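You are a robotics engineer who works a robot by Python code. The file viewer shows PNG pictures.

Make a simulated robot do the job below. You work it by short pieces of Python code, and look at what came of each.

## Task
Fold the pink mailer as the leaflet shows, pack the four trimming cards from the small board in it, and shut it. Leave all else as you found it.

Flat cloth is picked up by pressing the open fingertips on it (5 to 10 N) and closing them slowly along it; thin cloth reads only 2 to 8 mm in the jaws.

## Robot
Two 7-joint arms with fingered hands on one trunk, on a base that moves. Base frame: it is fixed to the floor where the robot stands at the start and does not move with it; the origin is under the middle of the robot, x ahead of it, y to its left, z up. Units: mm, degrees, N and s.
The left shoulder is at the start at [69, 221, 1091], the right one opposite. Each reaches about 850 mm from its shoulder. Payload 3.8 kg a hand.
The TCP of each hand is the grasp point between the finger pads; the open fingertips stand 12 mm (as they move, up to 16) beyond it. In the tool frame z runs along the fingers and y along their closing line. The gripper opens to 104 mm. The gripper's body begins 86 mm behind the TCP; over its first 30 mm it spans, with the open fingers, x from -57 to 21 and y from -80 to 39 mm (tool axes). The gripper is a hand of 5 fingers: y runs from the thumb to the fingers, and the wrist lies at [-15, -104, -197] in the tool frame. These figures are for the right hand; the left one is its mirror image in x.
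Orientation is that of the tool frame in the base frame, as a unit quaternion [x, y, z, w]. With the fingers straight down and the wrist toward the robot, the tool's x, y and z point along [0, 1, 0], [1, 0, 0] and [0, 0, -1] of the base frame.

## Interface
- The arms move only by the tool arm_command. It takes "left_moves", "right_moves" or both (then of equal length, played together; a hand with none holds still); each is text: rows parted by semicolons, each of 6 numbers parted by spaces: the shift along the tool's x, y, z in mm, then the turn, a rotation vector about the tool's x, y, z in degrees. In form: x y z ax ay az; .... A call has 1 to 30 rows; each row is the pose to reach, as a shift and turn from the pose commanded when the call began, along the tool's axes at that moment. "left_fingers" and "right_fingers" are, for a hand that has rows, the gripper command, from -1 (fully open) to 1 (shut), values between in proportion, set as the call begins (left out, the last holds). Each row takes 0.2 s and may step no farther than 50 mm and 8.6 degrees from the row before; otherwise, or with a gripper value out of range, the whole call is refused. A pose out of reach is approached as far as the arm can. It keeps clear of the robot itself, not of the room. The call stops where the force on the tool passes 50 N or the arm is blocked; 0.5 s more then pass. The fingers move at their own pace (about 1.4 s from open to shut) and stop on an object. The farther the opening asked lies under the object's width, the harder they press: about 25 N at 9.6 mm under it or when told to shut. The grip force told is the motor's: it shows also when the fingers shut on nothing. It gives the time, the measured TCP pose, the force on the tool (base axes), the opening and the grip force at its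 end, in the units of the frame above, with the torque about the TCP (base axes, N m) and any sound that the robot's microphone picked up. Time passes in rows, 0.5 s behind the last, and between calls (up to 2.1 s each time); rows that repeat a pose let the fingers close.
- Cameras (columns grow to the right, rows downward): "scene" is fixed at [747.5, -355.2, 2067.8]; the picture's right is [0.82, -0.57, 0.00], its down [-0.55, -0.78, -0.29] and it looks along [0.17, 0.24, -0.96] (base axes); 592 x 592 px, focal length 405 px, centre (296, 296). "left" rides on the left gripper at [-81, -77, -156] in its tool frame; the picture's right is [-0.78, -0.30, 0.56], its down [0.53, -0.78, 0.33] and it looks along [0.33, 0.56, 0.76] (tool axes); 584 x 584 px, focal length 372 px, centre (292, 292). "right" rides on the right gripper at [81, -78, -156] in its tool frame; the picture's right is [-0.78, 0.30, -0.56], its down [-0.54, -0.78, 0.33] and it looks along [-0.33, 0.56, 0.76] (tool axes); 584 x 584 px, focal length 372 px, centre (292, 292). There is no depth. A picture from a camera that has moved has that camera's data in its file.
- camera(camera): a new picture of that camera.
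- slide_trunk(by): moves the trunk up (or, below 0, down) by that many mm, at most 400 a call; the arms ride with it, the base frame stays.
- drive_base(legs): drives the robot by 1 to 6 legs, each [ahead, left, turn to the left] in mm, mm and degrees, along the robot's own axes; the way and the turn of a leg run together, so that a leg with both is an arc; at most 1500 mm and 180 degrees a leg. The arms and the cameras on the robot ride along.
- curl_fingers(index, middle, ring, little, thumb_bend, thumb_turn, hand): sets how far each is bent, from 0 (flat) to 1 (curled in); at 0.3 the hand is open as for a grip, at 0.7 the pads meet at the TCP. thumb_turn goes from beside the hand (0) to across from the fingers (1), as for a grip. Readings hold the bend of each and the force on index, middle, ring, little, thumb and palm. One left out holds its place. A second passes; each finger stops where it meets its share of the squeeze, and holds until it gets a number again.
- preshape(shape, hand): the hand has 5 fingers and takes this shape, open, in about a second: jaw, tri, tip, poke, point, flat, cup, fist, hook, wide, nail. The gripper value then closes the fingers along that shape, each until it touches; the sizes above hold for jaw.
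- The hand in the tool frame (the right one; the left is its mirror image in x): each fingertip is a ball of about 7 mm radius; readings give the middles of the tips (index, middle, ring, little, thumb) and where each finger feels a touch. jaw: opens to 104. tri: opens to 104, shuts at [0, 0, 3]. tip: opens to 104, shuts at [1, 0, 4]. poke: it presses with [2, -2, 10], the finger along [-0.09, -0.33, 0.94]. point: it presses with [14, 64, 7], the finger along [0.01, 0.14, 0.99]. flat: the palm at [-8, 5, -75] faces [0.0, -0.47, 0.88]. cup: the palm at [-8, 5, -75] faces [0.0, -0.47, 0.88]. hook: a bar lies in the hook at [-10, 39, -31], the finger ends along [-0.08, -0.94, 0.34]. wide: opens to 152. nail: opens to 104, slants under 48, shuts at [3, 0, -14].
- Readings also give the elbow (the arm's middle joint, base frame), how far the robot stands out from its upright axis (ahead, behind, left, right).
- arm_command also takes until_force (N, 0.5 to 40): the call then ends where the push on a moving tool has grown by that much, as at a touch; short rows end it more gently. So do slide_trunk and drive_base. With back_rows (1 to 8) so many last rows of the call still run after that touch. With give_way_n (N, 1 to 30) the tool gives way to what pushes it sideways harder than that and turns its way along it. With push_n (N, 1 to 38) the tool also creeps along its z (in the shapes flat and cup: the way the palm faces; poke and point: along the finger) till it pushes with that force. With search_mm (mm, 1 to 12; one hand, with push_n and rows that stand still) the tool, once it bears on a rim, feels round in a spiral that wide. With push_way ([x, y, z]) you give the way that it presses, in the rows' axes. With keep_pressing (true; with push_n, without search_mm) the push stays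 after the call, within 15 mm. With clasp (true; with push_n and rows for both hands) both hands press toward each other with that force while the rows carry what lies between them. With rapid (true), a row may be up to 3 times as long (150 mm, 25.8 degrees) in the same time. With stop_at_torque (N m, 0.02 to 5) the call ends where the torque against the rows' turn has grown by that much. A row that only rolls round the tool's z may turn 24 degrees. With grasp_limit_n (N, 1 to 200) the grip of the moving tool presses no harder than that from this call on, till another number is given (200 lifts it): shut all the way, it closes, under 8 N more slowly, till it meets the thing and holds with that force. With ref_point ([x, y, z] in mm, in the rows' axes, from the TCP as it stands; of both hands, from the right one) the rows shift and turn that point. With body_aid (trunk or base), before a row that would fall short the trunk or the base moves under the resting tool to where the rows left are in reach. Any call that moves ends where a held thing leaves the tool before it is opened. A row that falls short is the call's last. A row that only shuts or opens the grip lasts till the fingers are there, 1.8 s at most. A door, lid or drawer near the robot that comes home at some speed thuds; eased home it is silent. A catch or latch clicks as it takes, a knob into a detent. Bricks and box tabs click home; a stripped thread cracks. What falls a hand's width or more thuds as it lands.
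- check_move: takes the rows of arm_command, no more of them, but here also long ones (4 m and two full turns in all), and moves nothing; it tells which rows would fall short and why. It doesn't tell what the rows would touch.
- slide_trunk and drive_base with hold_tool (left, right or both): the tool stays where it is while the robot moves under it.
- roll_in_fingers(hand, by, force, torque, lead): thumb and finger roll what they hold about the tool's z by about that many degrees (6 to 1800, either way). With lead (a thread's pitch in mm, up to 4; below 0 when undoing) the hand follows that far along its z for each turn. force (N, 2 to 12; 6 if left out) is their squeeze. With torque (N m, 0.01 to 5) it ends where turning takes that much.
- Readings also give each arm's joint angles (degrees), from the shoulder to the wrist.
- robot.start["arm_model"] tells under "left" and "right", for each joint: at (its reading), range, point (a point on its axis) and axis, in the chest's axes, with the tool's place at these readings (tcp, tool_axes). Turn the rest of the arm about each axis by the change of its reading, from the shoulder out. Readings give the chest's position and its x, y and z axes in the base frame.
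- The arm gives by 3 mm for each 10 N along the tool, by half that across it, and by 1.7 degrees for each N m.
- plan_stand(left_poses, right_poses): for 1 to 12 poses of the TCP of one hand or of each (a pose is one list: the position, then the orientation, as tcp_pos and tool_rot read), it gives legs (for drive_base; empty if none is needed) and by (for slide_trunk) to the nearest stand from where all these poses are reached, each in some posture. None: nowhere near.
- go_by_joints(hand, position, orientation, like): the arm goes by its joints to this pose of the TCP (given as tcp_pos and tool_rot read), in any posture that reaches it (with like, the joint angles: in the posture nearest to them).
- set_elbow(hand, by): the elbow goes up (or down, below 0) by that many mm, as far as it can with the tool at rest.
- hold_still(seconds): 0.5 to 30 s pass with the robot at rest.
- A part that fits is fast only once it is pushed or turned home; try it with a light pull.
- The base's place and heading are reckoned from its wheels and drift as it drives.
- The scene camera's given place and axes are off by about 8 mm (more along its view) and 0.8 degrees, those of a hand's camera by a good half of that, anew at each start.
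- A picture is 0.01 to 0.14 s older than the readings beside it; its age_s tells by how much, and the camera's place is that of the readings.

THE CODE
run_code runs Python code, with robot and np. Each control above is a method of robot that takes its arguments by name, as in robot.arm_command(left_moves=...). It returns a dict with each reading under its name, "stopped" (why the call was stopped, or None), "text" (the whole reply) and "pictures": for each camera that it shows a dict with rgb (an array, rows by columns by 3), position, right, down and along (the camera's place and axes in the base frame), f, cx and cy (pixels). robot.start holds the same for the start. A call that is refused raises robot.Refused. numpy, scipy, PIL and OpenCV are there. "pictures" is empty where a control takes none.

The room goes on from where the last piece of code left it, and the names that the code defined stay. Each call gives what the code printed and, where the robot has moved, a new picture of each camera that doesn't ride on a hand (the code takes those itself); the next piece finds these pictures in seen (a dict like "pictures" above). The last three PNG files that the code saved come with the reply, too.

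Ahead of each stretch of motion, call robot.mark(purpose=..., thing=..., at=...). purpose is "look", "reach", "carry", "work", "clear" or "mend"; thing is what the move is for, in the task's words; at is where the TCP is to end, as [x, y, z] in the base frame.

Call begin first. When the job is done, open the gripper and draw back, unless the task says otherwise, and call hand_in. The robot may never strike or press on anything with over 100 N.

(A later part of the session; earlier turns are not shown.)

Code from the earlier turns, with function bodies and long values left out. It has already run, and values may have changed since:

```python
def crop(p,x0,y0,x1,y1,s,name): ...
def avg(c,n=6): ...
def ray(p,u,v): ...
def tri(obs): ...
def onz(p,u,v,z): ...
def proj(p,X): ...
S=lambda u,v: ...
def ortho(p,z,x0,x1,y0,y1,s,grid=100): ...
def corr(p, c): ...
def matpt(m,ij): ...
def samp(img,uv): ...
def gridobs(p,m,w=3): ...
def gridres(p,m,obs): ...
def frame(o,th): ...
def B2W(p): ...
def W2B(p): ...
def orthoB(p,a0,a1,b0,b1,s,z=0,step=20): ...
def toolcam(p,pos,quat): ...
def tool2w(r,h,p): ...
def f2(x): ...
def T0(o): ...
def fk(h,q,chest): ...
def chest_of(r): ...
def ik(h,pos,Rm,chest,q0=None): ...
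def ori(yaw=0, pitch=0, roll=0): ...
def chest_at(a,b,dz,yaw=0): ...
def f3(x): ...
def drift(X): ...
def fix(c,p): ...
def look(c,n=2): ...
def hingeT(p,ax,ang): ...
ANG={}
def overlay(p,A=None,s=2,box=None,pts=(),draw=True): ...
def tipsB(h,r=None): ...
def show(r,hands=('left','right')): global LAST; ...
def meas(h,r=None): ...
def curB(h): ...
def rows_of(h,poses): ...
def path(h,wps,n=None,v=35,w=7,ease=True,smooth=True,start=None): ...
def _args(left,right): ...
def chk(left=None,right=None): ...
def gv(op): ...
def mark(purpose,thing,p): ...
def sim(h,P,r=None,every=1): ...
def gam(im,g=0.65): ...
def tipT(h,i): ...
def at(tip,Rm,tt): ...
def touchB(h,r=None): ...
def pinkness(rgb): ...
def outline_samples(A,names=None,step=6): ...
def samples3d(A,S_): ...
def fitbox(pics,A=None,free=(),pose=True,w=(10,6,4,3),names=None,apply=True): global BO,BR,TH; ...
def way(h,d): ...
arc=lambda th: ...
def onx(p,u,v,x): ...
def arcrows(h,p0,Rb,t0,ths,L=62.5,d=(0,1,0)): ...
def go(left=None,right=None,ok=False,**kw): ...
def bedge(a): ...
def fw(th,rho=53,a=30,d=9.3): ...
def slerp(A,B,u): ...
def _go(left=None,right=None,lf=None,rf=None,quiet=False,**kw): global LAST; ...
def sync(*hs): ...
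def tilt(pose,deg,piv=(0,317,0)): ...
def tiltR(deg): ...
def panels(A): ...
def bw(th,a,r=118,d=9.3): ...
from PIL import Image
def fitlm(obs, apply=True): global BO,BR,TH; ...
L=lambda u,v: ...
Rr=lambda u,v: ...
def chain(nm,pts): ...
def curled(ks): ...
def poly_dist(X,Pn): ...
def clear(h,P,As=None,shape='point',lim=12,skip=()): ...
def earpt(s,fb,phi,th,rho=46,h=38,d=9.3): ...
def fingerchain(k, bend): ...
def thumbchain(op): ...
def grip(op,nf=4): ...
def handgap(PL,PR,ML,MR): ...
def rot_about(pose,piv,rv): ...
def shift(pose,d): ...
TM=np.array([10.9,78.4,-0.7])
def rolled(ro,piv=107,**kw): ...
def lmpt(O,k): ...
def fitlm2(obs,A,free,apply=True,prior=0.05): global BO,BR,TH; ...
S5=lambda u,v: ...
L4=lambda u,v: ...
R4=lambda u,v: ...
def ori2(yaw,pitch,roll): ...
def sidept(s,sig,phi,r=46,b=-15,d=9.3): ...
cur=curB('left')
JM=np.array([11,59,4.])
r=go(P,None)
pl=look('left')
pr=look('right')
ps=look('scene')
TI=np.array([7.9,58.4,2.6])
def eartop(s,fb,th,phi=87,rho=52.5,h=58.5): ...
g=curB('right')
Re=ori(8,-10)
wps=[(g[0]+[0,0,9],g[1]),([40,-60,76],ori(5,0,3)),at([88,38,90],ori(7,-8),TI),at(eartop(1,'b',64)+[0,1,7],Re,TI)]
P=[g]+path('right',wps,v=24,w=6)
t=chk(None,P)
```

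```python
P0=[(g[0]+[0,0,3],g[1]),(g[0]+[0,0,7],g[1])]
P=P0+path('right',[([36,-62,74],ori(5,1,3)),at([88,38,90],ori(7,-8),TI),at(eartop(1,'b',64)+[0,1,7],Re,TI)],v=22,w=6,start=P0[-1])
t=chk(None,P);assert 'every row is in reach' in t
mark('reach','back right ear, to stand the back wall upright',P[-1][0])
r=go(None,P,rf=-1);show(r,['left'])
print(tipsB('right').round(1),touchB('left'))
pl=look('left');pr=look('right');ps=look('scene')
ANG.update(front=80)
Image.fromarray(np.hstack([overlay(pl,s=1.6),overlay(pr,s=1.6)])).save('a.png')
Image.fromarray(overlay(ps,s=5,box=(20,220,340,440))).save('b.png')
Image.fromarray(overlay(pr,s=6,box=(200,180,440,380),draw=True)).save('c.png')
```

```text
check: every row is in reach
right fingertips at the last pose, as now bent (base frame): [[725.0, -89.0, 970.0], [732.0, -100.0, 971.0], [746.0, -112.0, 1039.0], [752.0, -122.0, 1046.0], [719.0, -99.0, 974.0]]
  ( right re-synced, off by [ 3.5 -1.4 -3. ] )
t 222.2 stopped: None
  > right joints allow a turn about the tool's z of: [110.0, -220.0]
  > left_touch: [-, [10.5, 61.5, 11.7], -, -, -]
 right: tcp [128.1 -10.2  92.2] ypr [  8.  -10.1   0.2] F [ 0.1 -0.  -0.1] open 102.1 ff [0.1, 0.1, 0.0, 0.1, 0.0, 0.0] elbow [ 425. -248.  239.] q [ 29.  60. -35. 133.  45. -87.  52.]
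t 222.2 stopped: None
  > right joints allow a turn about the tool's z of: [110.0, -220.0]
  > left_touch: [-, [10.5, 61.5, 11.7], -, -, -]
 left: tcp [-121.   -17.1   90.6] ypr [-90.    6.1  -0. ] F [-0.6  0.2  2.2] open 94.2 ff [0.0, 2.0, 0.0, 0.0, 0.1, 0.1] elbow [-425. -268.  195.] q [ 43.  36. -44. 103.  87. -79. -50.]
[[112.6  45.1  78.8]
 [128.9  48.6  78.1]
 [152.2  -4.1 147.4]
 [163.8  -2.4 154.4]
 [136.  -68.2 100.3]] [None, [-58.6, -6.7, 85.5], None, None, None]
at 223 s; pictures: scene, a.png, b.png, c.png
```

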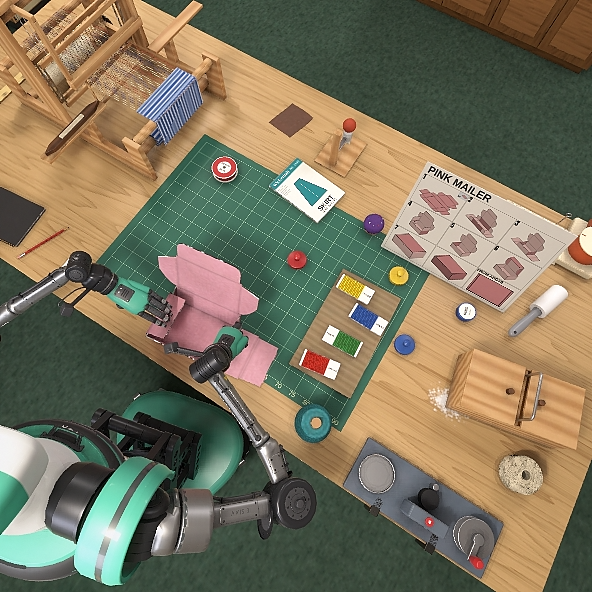

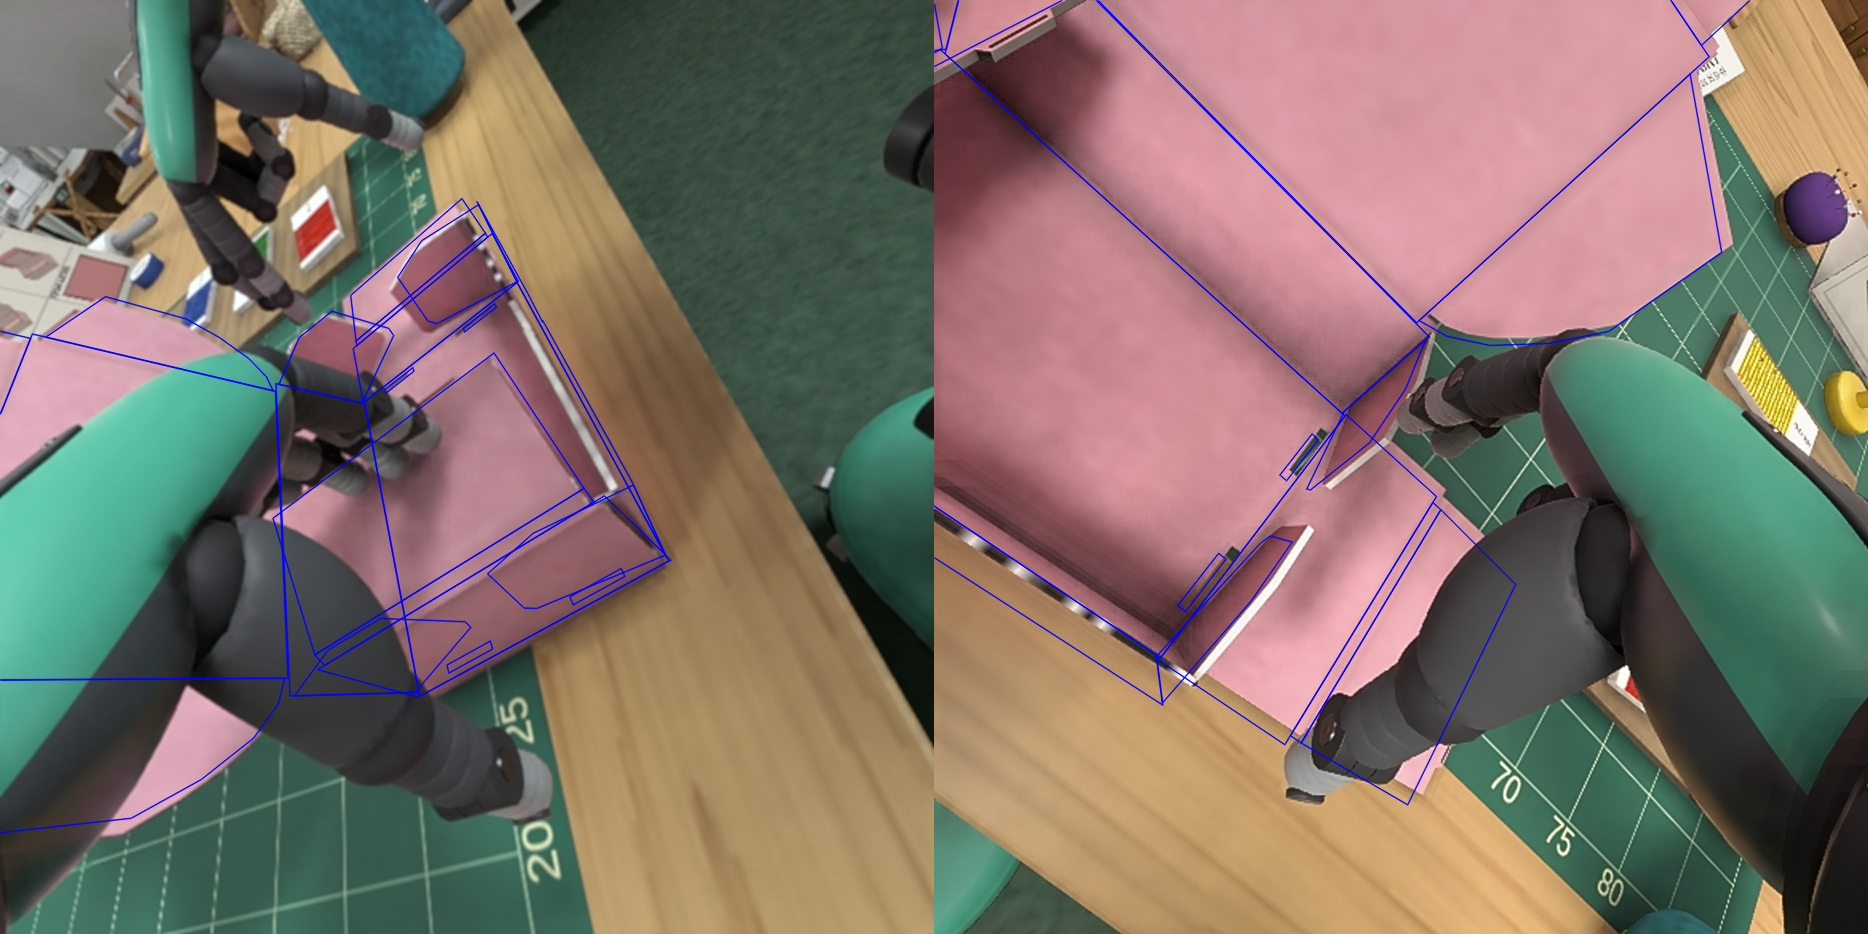

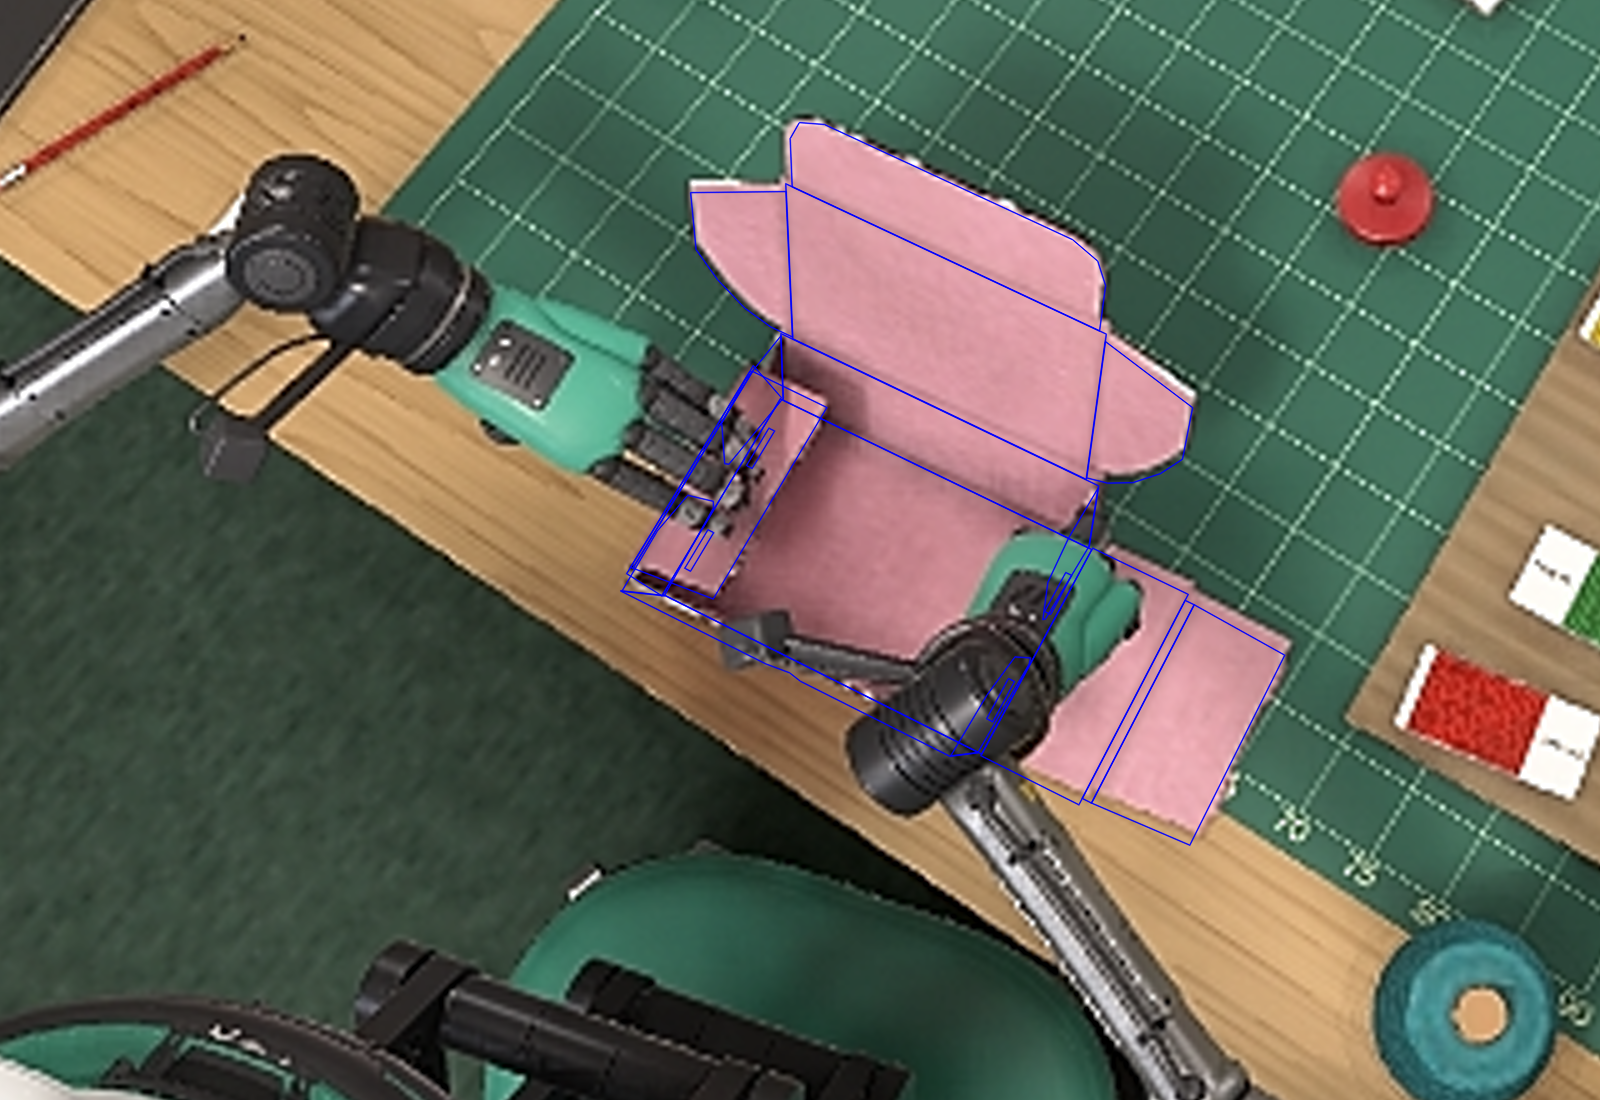

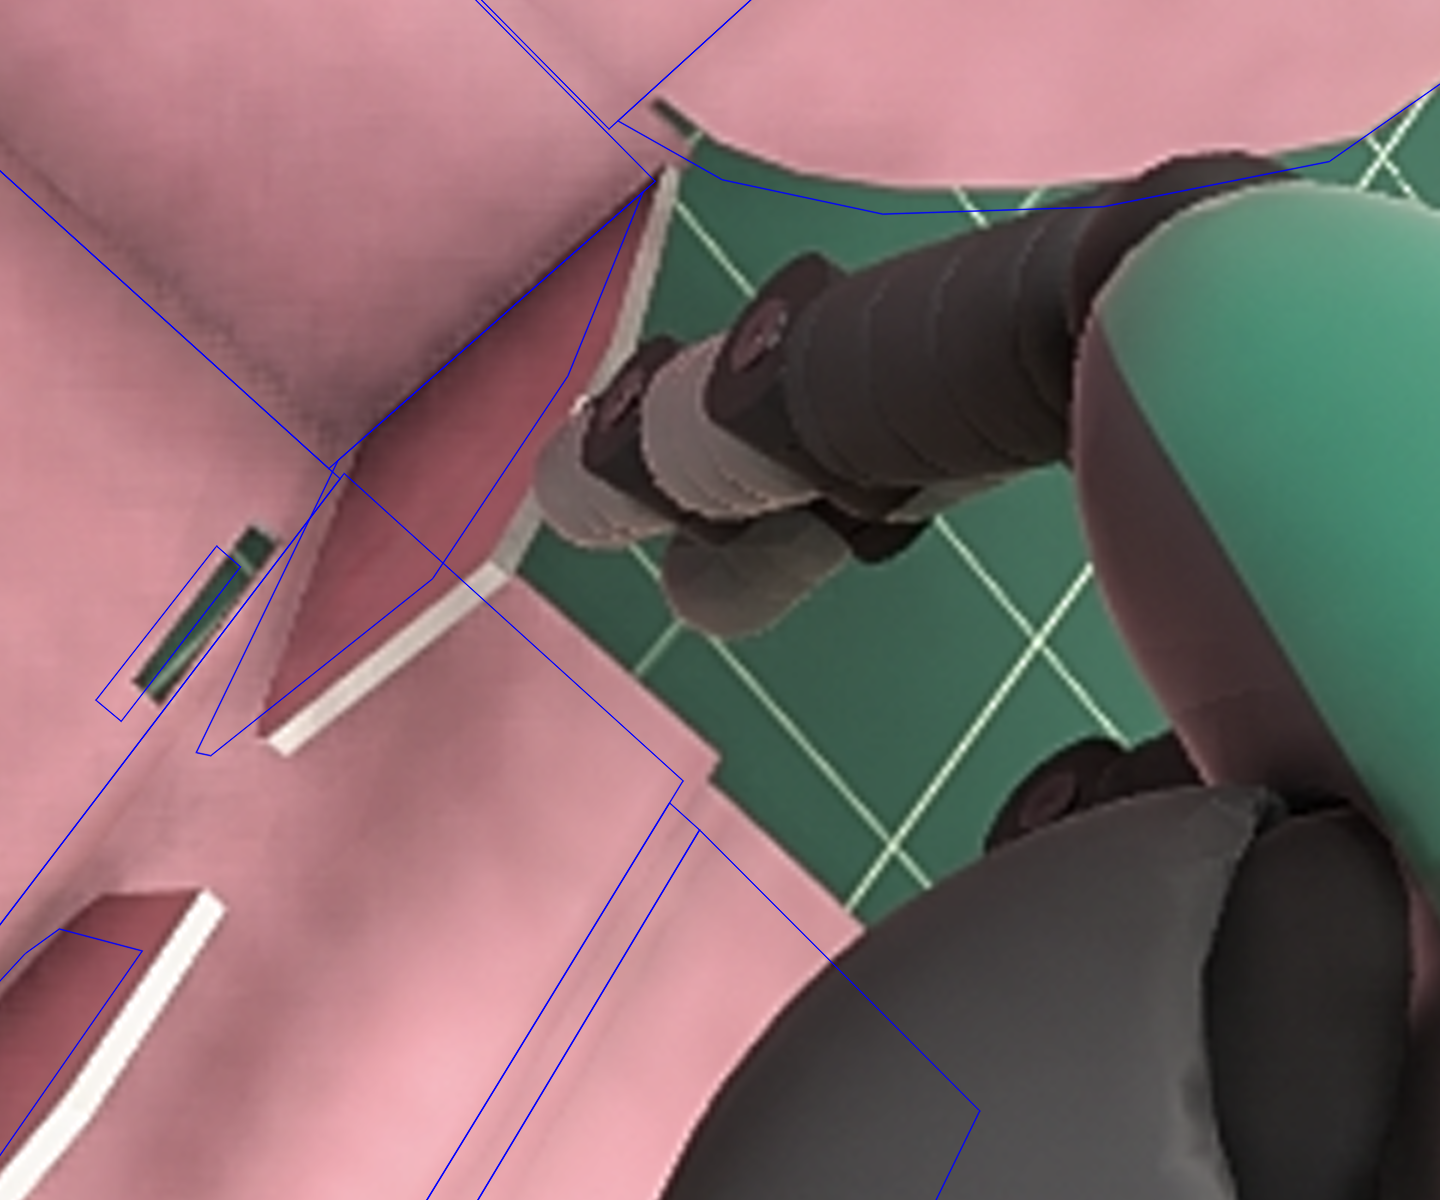

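```python
C6=lambda u,v:(200+u/6,180+v/6)
obs=[(pr,C6(205,613),('slotRR',None)),(pr,Rr(1215,575),('slotRF',None)),(pr,C6(720,760),('sR',2)),(pr,Rr(1424,794),('iR',1)),(pr,C6(492,560),('ebR',3)),(pr,C6(268,732),('ebR',2)),
     (pr,C6(203,890),('efR',3)),(ps,S5(1289,641),('iR',2)),(ps,S5(1196,832),('iR',1)),(pl,L(668,563),('base',0)),(pl,L(420,696),('base',3))]
A=fitlm2(obs,dict(ANG,front=85),('ebR','efR','front','back'))
print(tipsB('right').round(1)[:2],tipsB('left').round(1)[:3]);print([eartop(1,'b',t,ANG['ebR']).round(1) for t in (ANG['back'],75,85,92)])
Image.fromarray(np.hstack([overlay(pl,s=1.6),overlay(pr,s=1.6)])).save('a.png')
```

```text
lm [2.  2.6 1.2] {'ebR': 85.1, 'efR': 85.4, 'front': 85.9, 'back': 64.0} res mm [[-0.8, -0.3], [-0.2, 0.4], [-2.0, -1.4], [-1.8, -1.1], [-0.1, -0.4], [-0.0, 0.6], [-0.0, 0.0], [0.6, 0.9], [1.3, 0.9], [-1.8, -3.6], [-0.8, -0.6]]
[[111.4  40.3  78.8]
 [127.8  43.4  78.1]] [[-65.1 -24.3  94.2]
 [-64.2  -7.7  92.8]
 [-64.5   8.9  96.7]]
[array([110.7,  45.7,  75.5]), array([110.7,  31.7,  70. ]), array([110.7,  20.1,  62.8]), array([110.7,  12.8,  56.6])]
at 223 s; pictures: a.png
```

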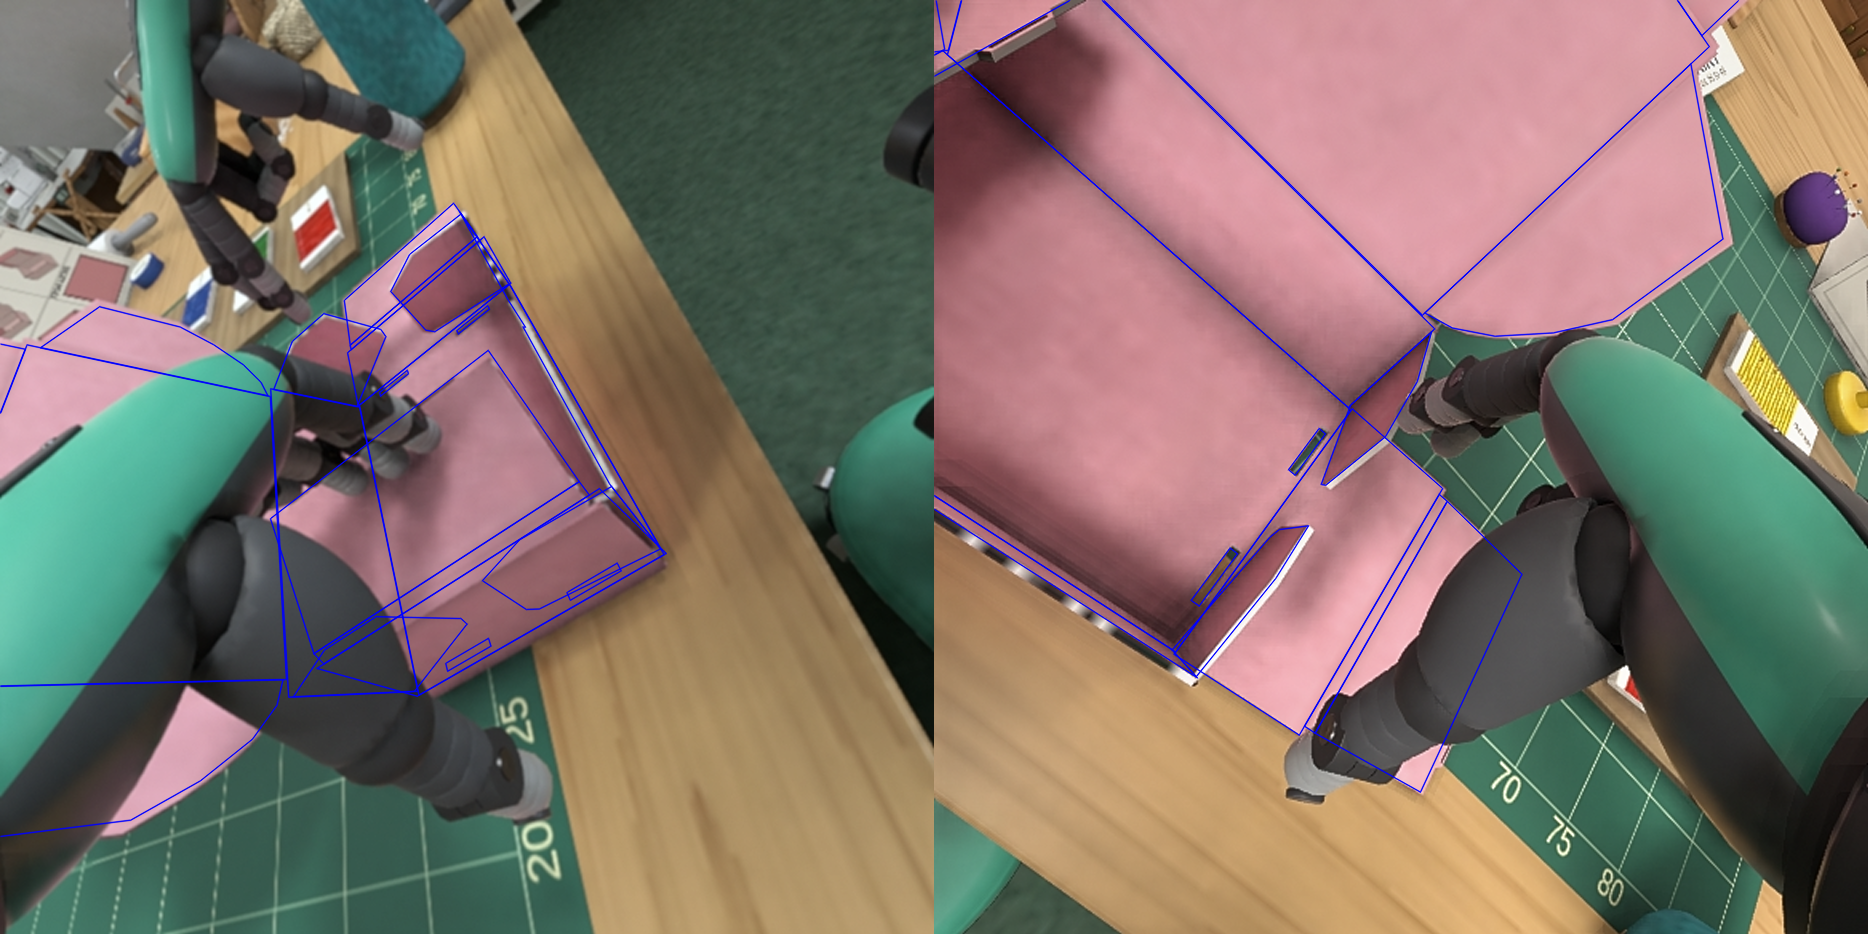

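```python
sync('right');Re=curB('right')[1];eb=ANG['ebR']
wps=[at(eartop(1,'b',64,eb,50,59.5)+[0,0,-0.5],Re,TI)]+[at(eartop(1,'b',t,eb,50-0.04*(t-64),59.3)+[0,0,-1.8],Re,TI) for t in (70,77,84,90)]
P=path('right',wps,v=7,w=6);print(len(P),[(p+R_@TI).round().tolist() for p,R_ in P])
mark('work','back right ear, to stand the back wall upright',P[-1][0])
r=go(None,P);show(r,['left'])
print(tipsB('right').round(1)[:2],touchB('right'),touchB('left'))
pl=look('left');pr=look('right');ps=look('scene')
A=dict(ANG,back=89)
Image.fromarray(np.hstack([overlay(pl,A,s=1.6),overlay(pr,A,s=1.6)])).save('a.png')
Image.fromarray(overlay(ps,A,s=5,box=(20,220,340,440))).save('b.png')
```

```text
8 [[111.0, 46.0, 77.0], [110.0, 48.0, 75.0], [110.0, 43.0, 72.0], [110.0, 37.0, 69.0], [110.0, 31.0, 66.0], [110.0, 26.0, 63.0], [110.0, 22.0, 60.0], [110.0, 18.0, 57.0]]
t 224.7 stopped: None
  > right joints allow a turn about the tool's z of: [100.0, -230.0]
  > left_touch: [-, [10.1, 61.2, 11.0], -, -, -]
  > right_touch: [[8.4, 64.5, 7.2], -, -, -, -]
 right: tcp [123.2 -38.3  72.9] ypr [ 6.9 -9.5  0.3] F [-1.1 -1.2  3.4] open 101.7 ff [3.3, 0.0, 0.1, 0.0, 0.0, 0.1] elbow [ 426. -276.  242.] q [ 24.  63. -36. 136.  41. -84.  56.]
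t 224.7 stopped: None
  > right joints allow a turn about the tool's z of: [100.0, -230.0]
  > left_touch: [-, [10.1, 61.2, 11.0], -, -, -]
  > right_touch: [[8.4, 64.5, 7.2], -, -, -, -]
 left: tcp [-123.   -17.3   90.6] ypr [-91.2   6.1  -0. ] F [-1.4 -0.1  1.5] open 93.6 ff [0.0, 1.8, 0.1, 0.0, 0.0, 0.1] elbow [-432. -262.  195.] q [ 43.  36. -44. 103.  87. -79. -50.]
[[108.8  17.4  60.1]
 [125.1  20.6  59.4]] [[107.3, 22.7, 55.2], None, None, None, None] [None, [-60.7, -8.5, 86.2], None, None, None]
at 225 s; pictures: scene, a.png, b.png
```

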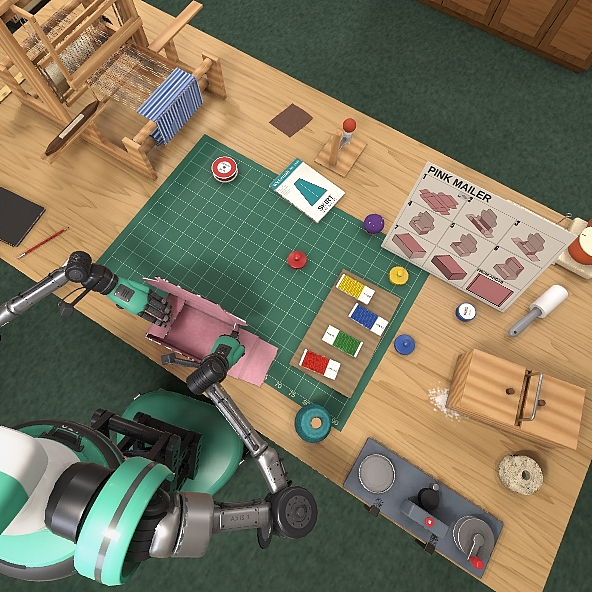

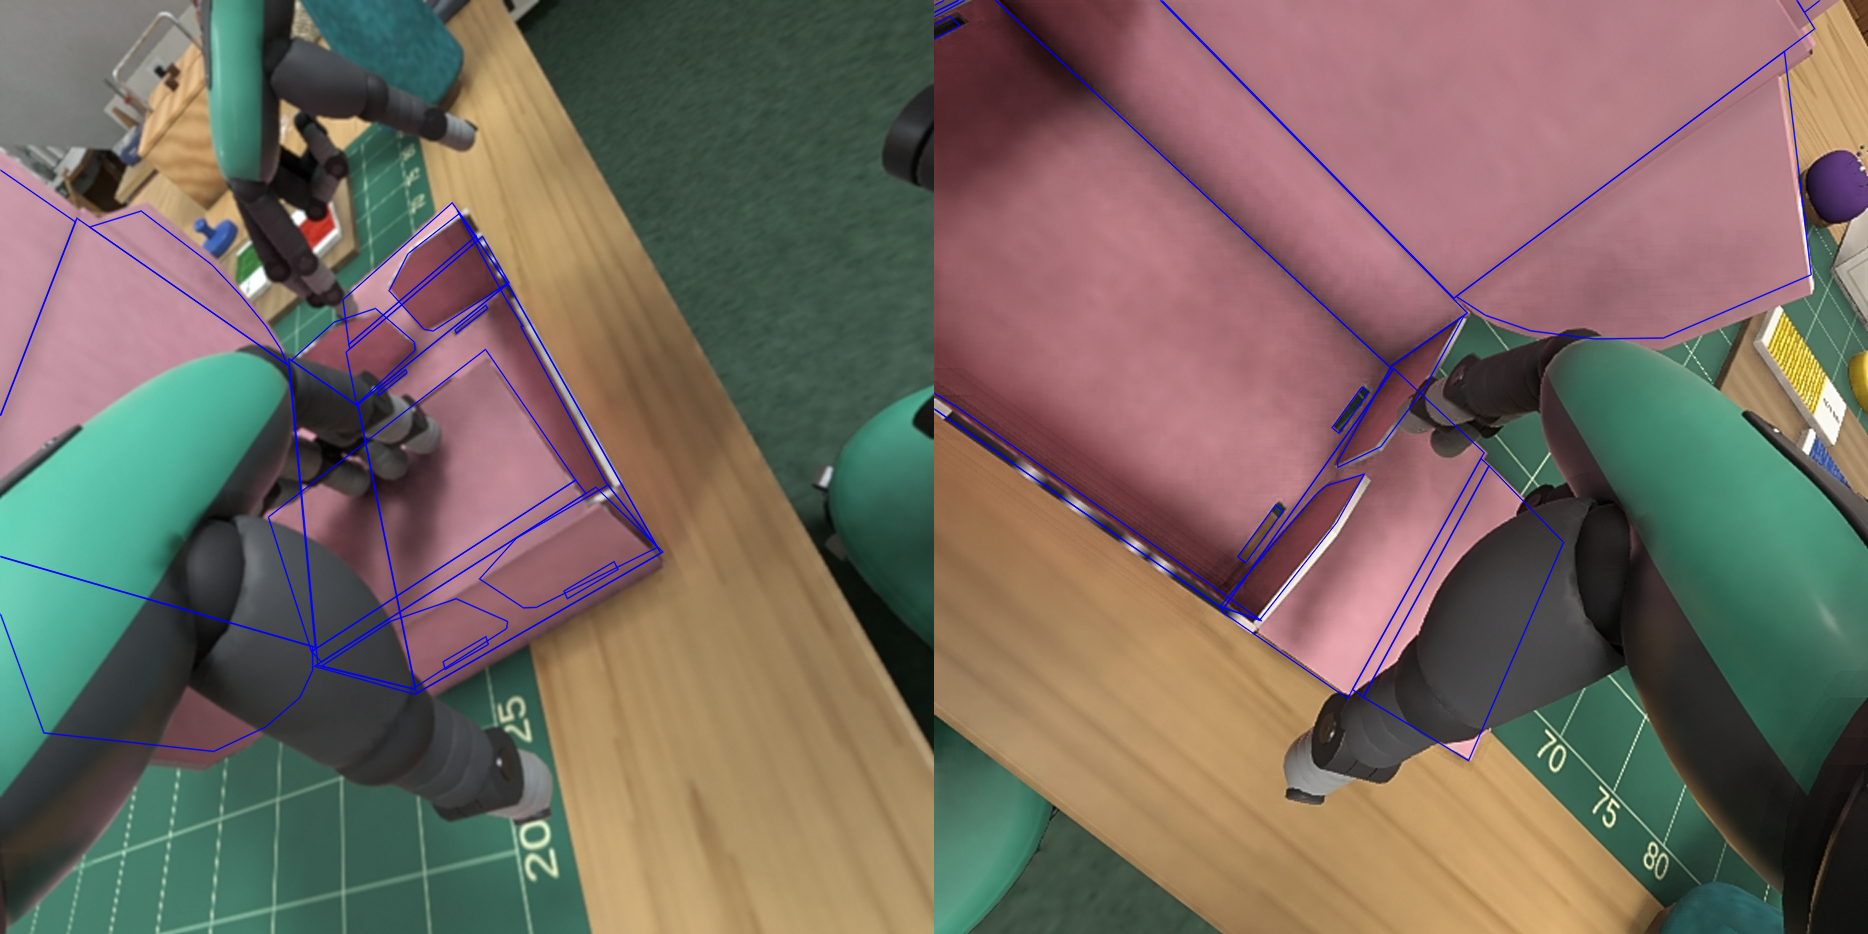

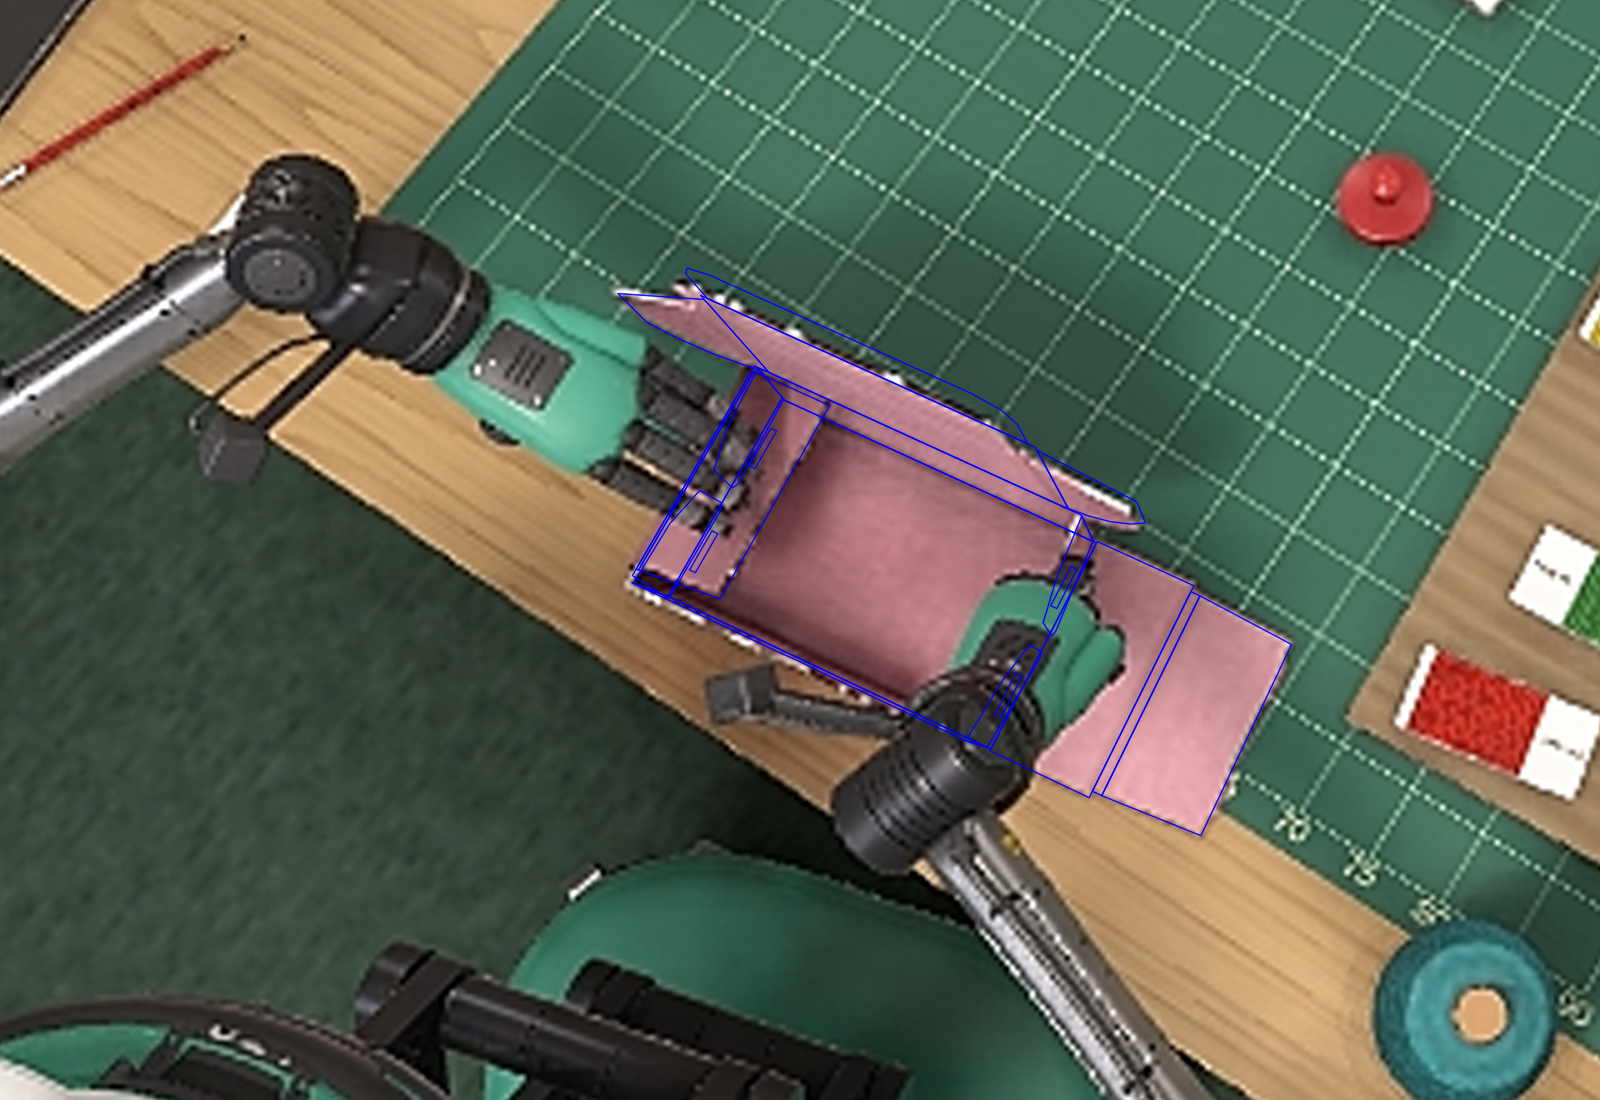

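```python
ANG.update(back=90,lid=3)
sync('left')
def JMo(op): return np.array([11,7+op/2,4+ (4*np.sin(np.pi*op/104))])
phs=[76,84,92,101,110,119,127,132];ops=[90,75,62,62,62,62,62,62];pts=[5,4,3,2,1,0,0,0]
P=[at(sidept(-1,90.5,f,46,-6),ori(-90,pt),JMo(o)) for f,o,pt in zip(phs,ops,pts)]
print(curB('left')[0].round(),[p.round().tolist() for p,_ in P])
clear('left',P[-1:],dict(ANG,iL=132),shape=grip(62),lim=20)
t=chk(P,None);assert 'every row is in reach' in t
mark('work','left inner wall',P[-1][0])
r=go(P,None,lf=gv(62),grasp_limit_n=25);show(r,['right'])
print(tipsB('left').round(1),touchB('left'))
pl=look('left');pr=look('right');ps=look('scene')
ANG.update(sL=89,iL=130,ebL=90,efL=90)
Image.fromarray(np.hstack([overlay(pl,s=1.6),overlay(pr,s=1.6)])).save('a.png')
Image.fromarray(overlay(ps,s=5,box=(20,220,340,440))).save('b.png')
```

```text
[-123.  -17.   91.] [[-112.0, -17.0, 90.0], [-102.0, -17.0, 86.0], [-94.0, -17.0, 81.0], [-93.0, -17.0, 74.0], [-93.0, -17.0, 67.0], [-95.0, -17.0, 60.0], [-97.0, -17.0, 54.0], [-99.0, -17.0, 50.0]]
1 [-99. -17.  50.] low f0T 36 ['wL:palm 14', 'iL:f0T 2']
check: every row is in reach
left fingertips at the last pose, as now bent (base frame): [[633.0, 44.0, 929.0], [649.0, 51.0, 928.0], [663.0, 60.0, 932.0], [675.0, 69.0, 951.0], [580.0, 148.0, 932.0]]
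t 229.1 stopped: None
  > left joints allow a turn about the tool's z of: [140.0, -140.0]
  > left_touch: [-, [10.0, 38.3, 11.8], -, -, -]
  > right_touch: [[5.7, 65.7, 6.6], -, -, -, -]
 left: tcp [-98.9 -18.7  50.8] ypr [-89.9   0.2   0.2] F [ 0.  -0.6  2.2] open 63.0 ff [0.0, 2.5, 0.0, 0.1, 0.0, 0.1] elbow [-411. -253.  186.] q [ 44.  32. -50. 102.  78. -77. -46.]
t 229.1 stopped: None
  > left joints allow a turn about the tool's z of: [140.0, -140.0]
  > left_touch: [-, [10.0, 38.3, 11.8], -, -, -]
  > right_touch: [[5.7, 65.7, 6.6], -, -, -, -]
 right: tcp [124.3 -36.6  71.5] ypr [ 6.8 -9.9  0. ] F [1.1 0.3 1.1] open 102.4 ff [0.9, 0.0, 0.1, 0.0, 0.0, 0.0] elbow [ 424. -276.  242.] q [ 24.  63. -36. 136.  42. -84.  56.]
[[ -59.3  -23.8   47.4]
 [ -60.    -7.8   46.4]
 [ -60.2    9.7   50.9]
 [ -61.6   23.7   62.4]
 [-137.1  -18.4   47.2]] [None, [-60.5, -8.6, 39.1], None, None, None]
at 229 s; pictures: scene, a.png, b.png
```

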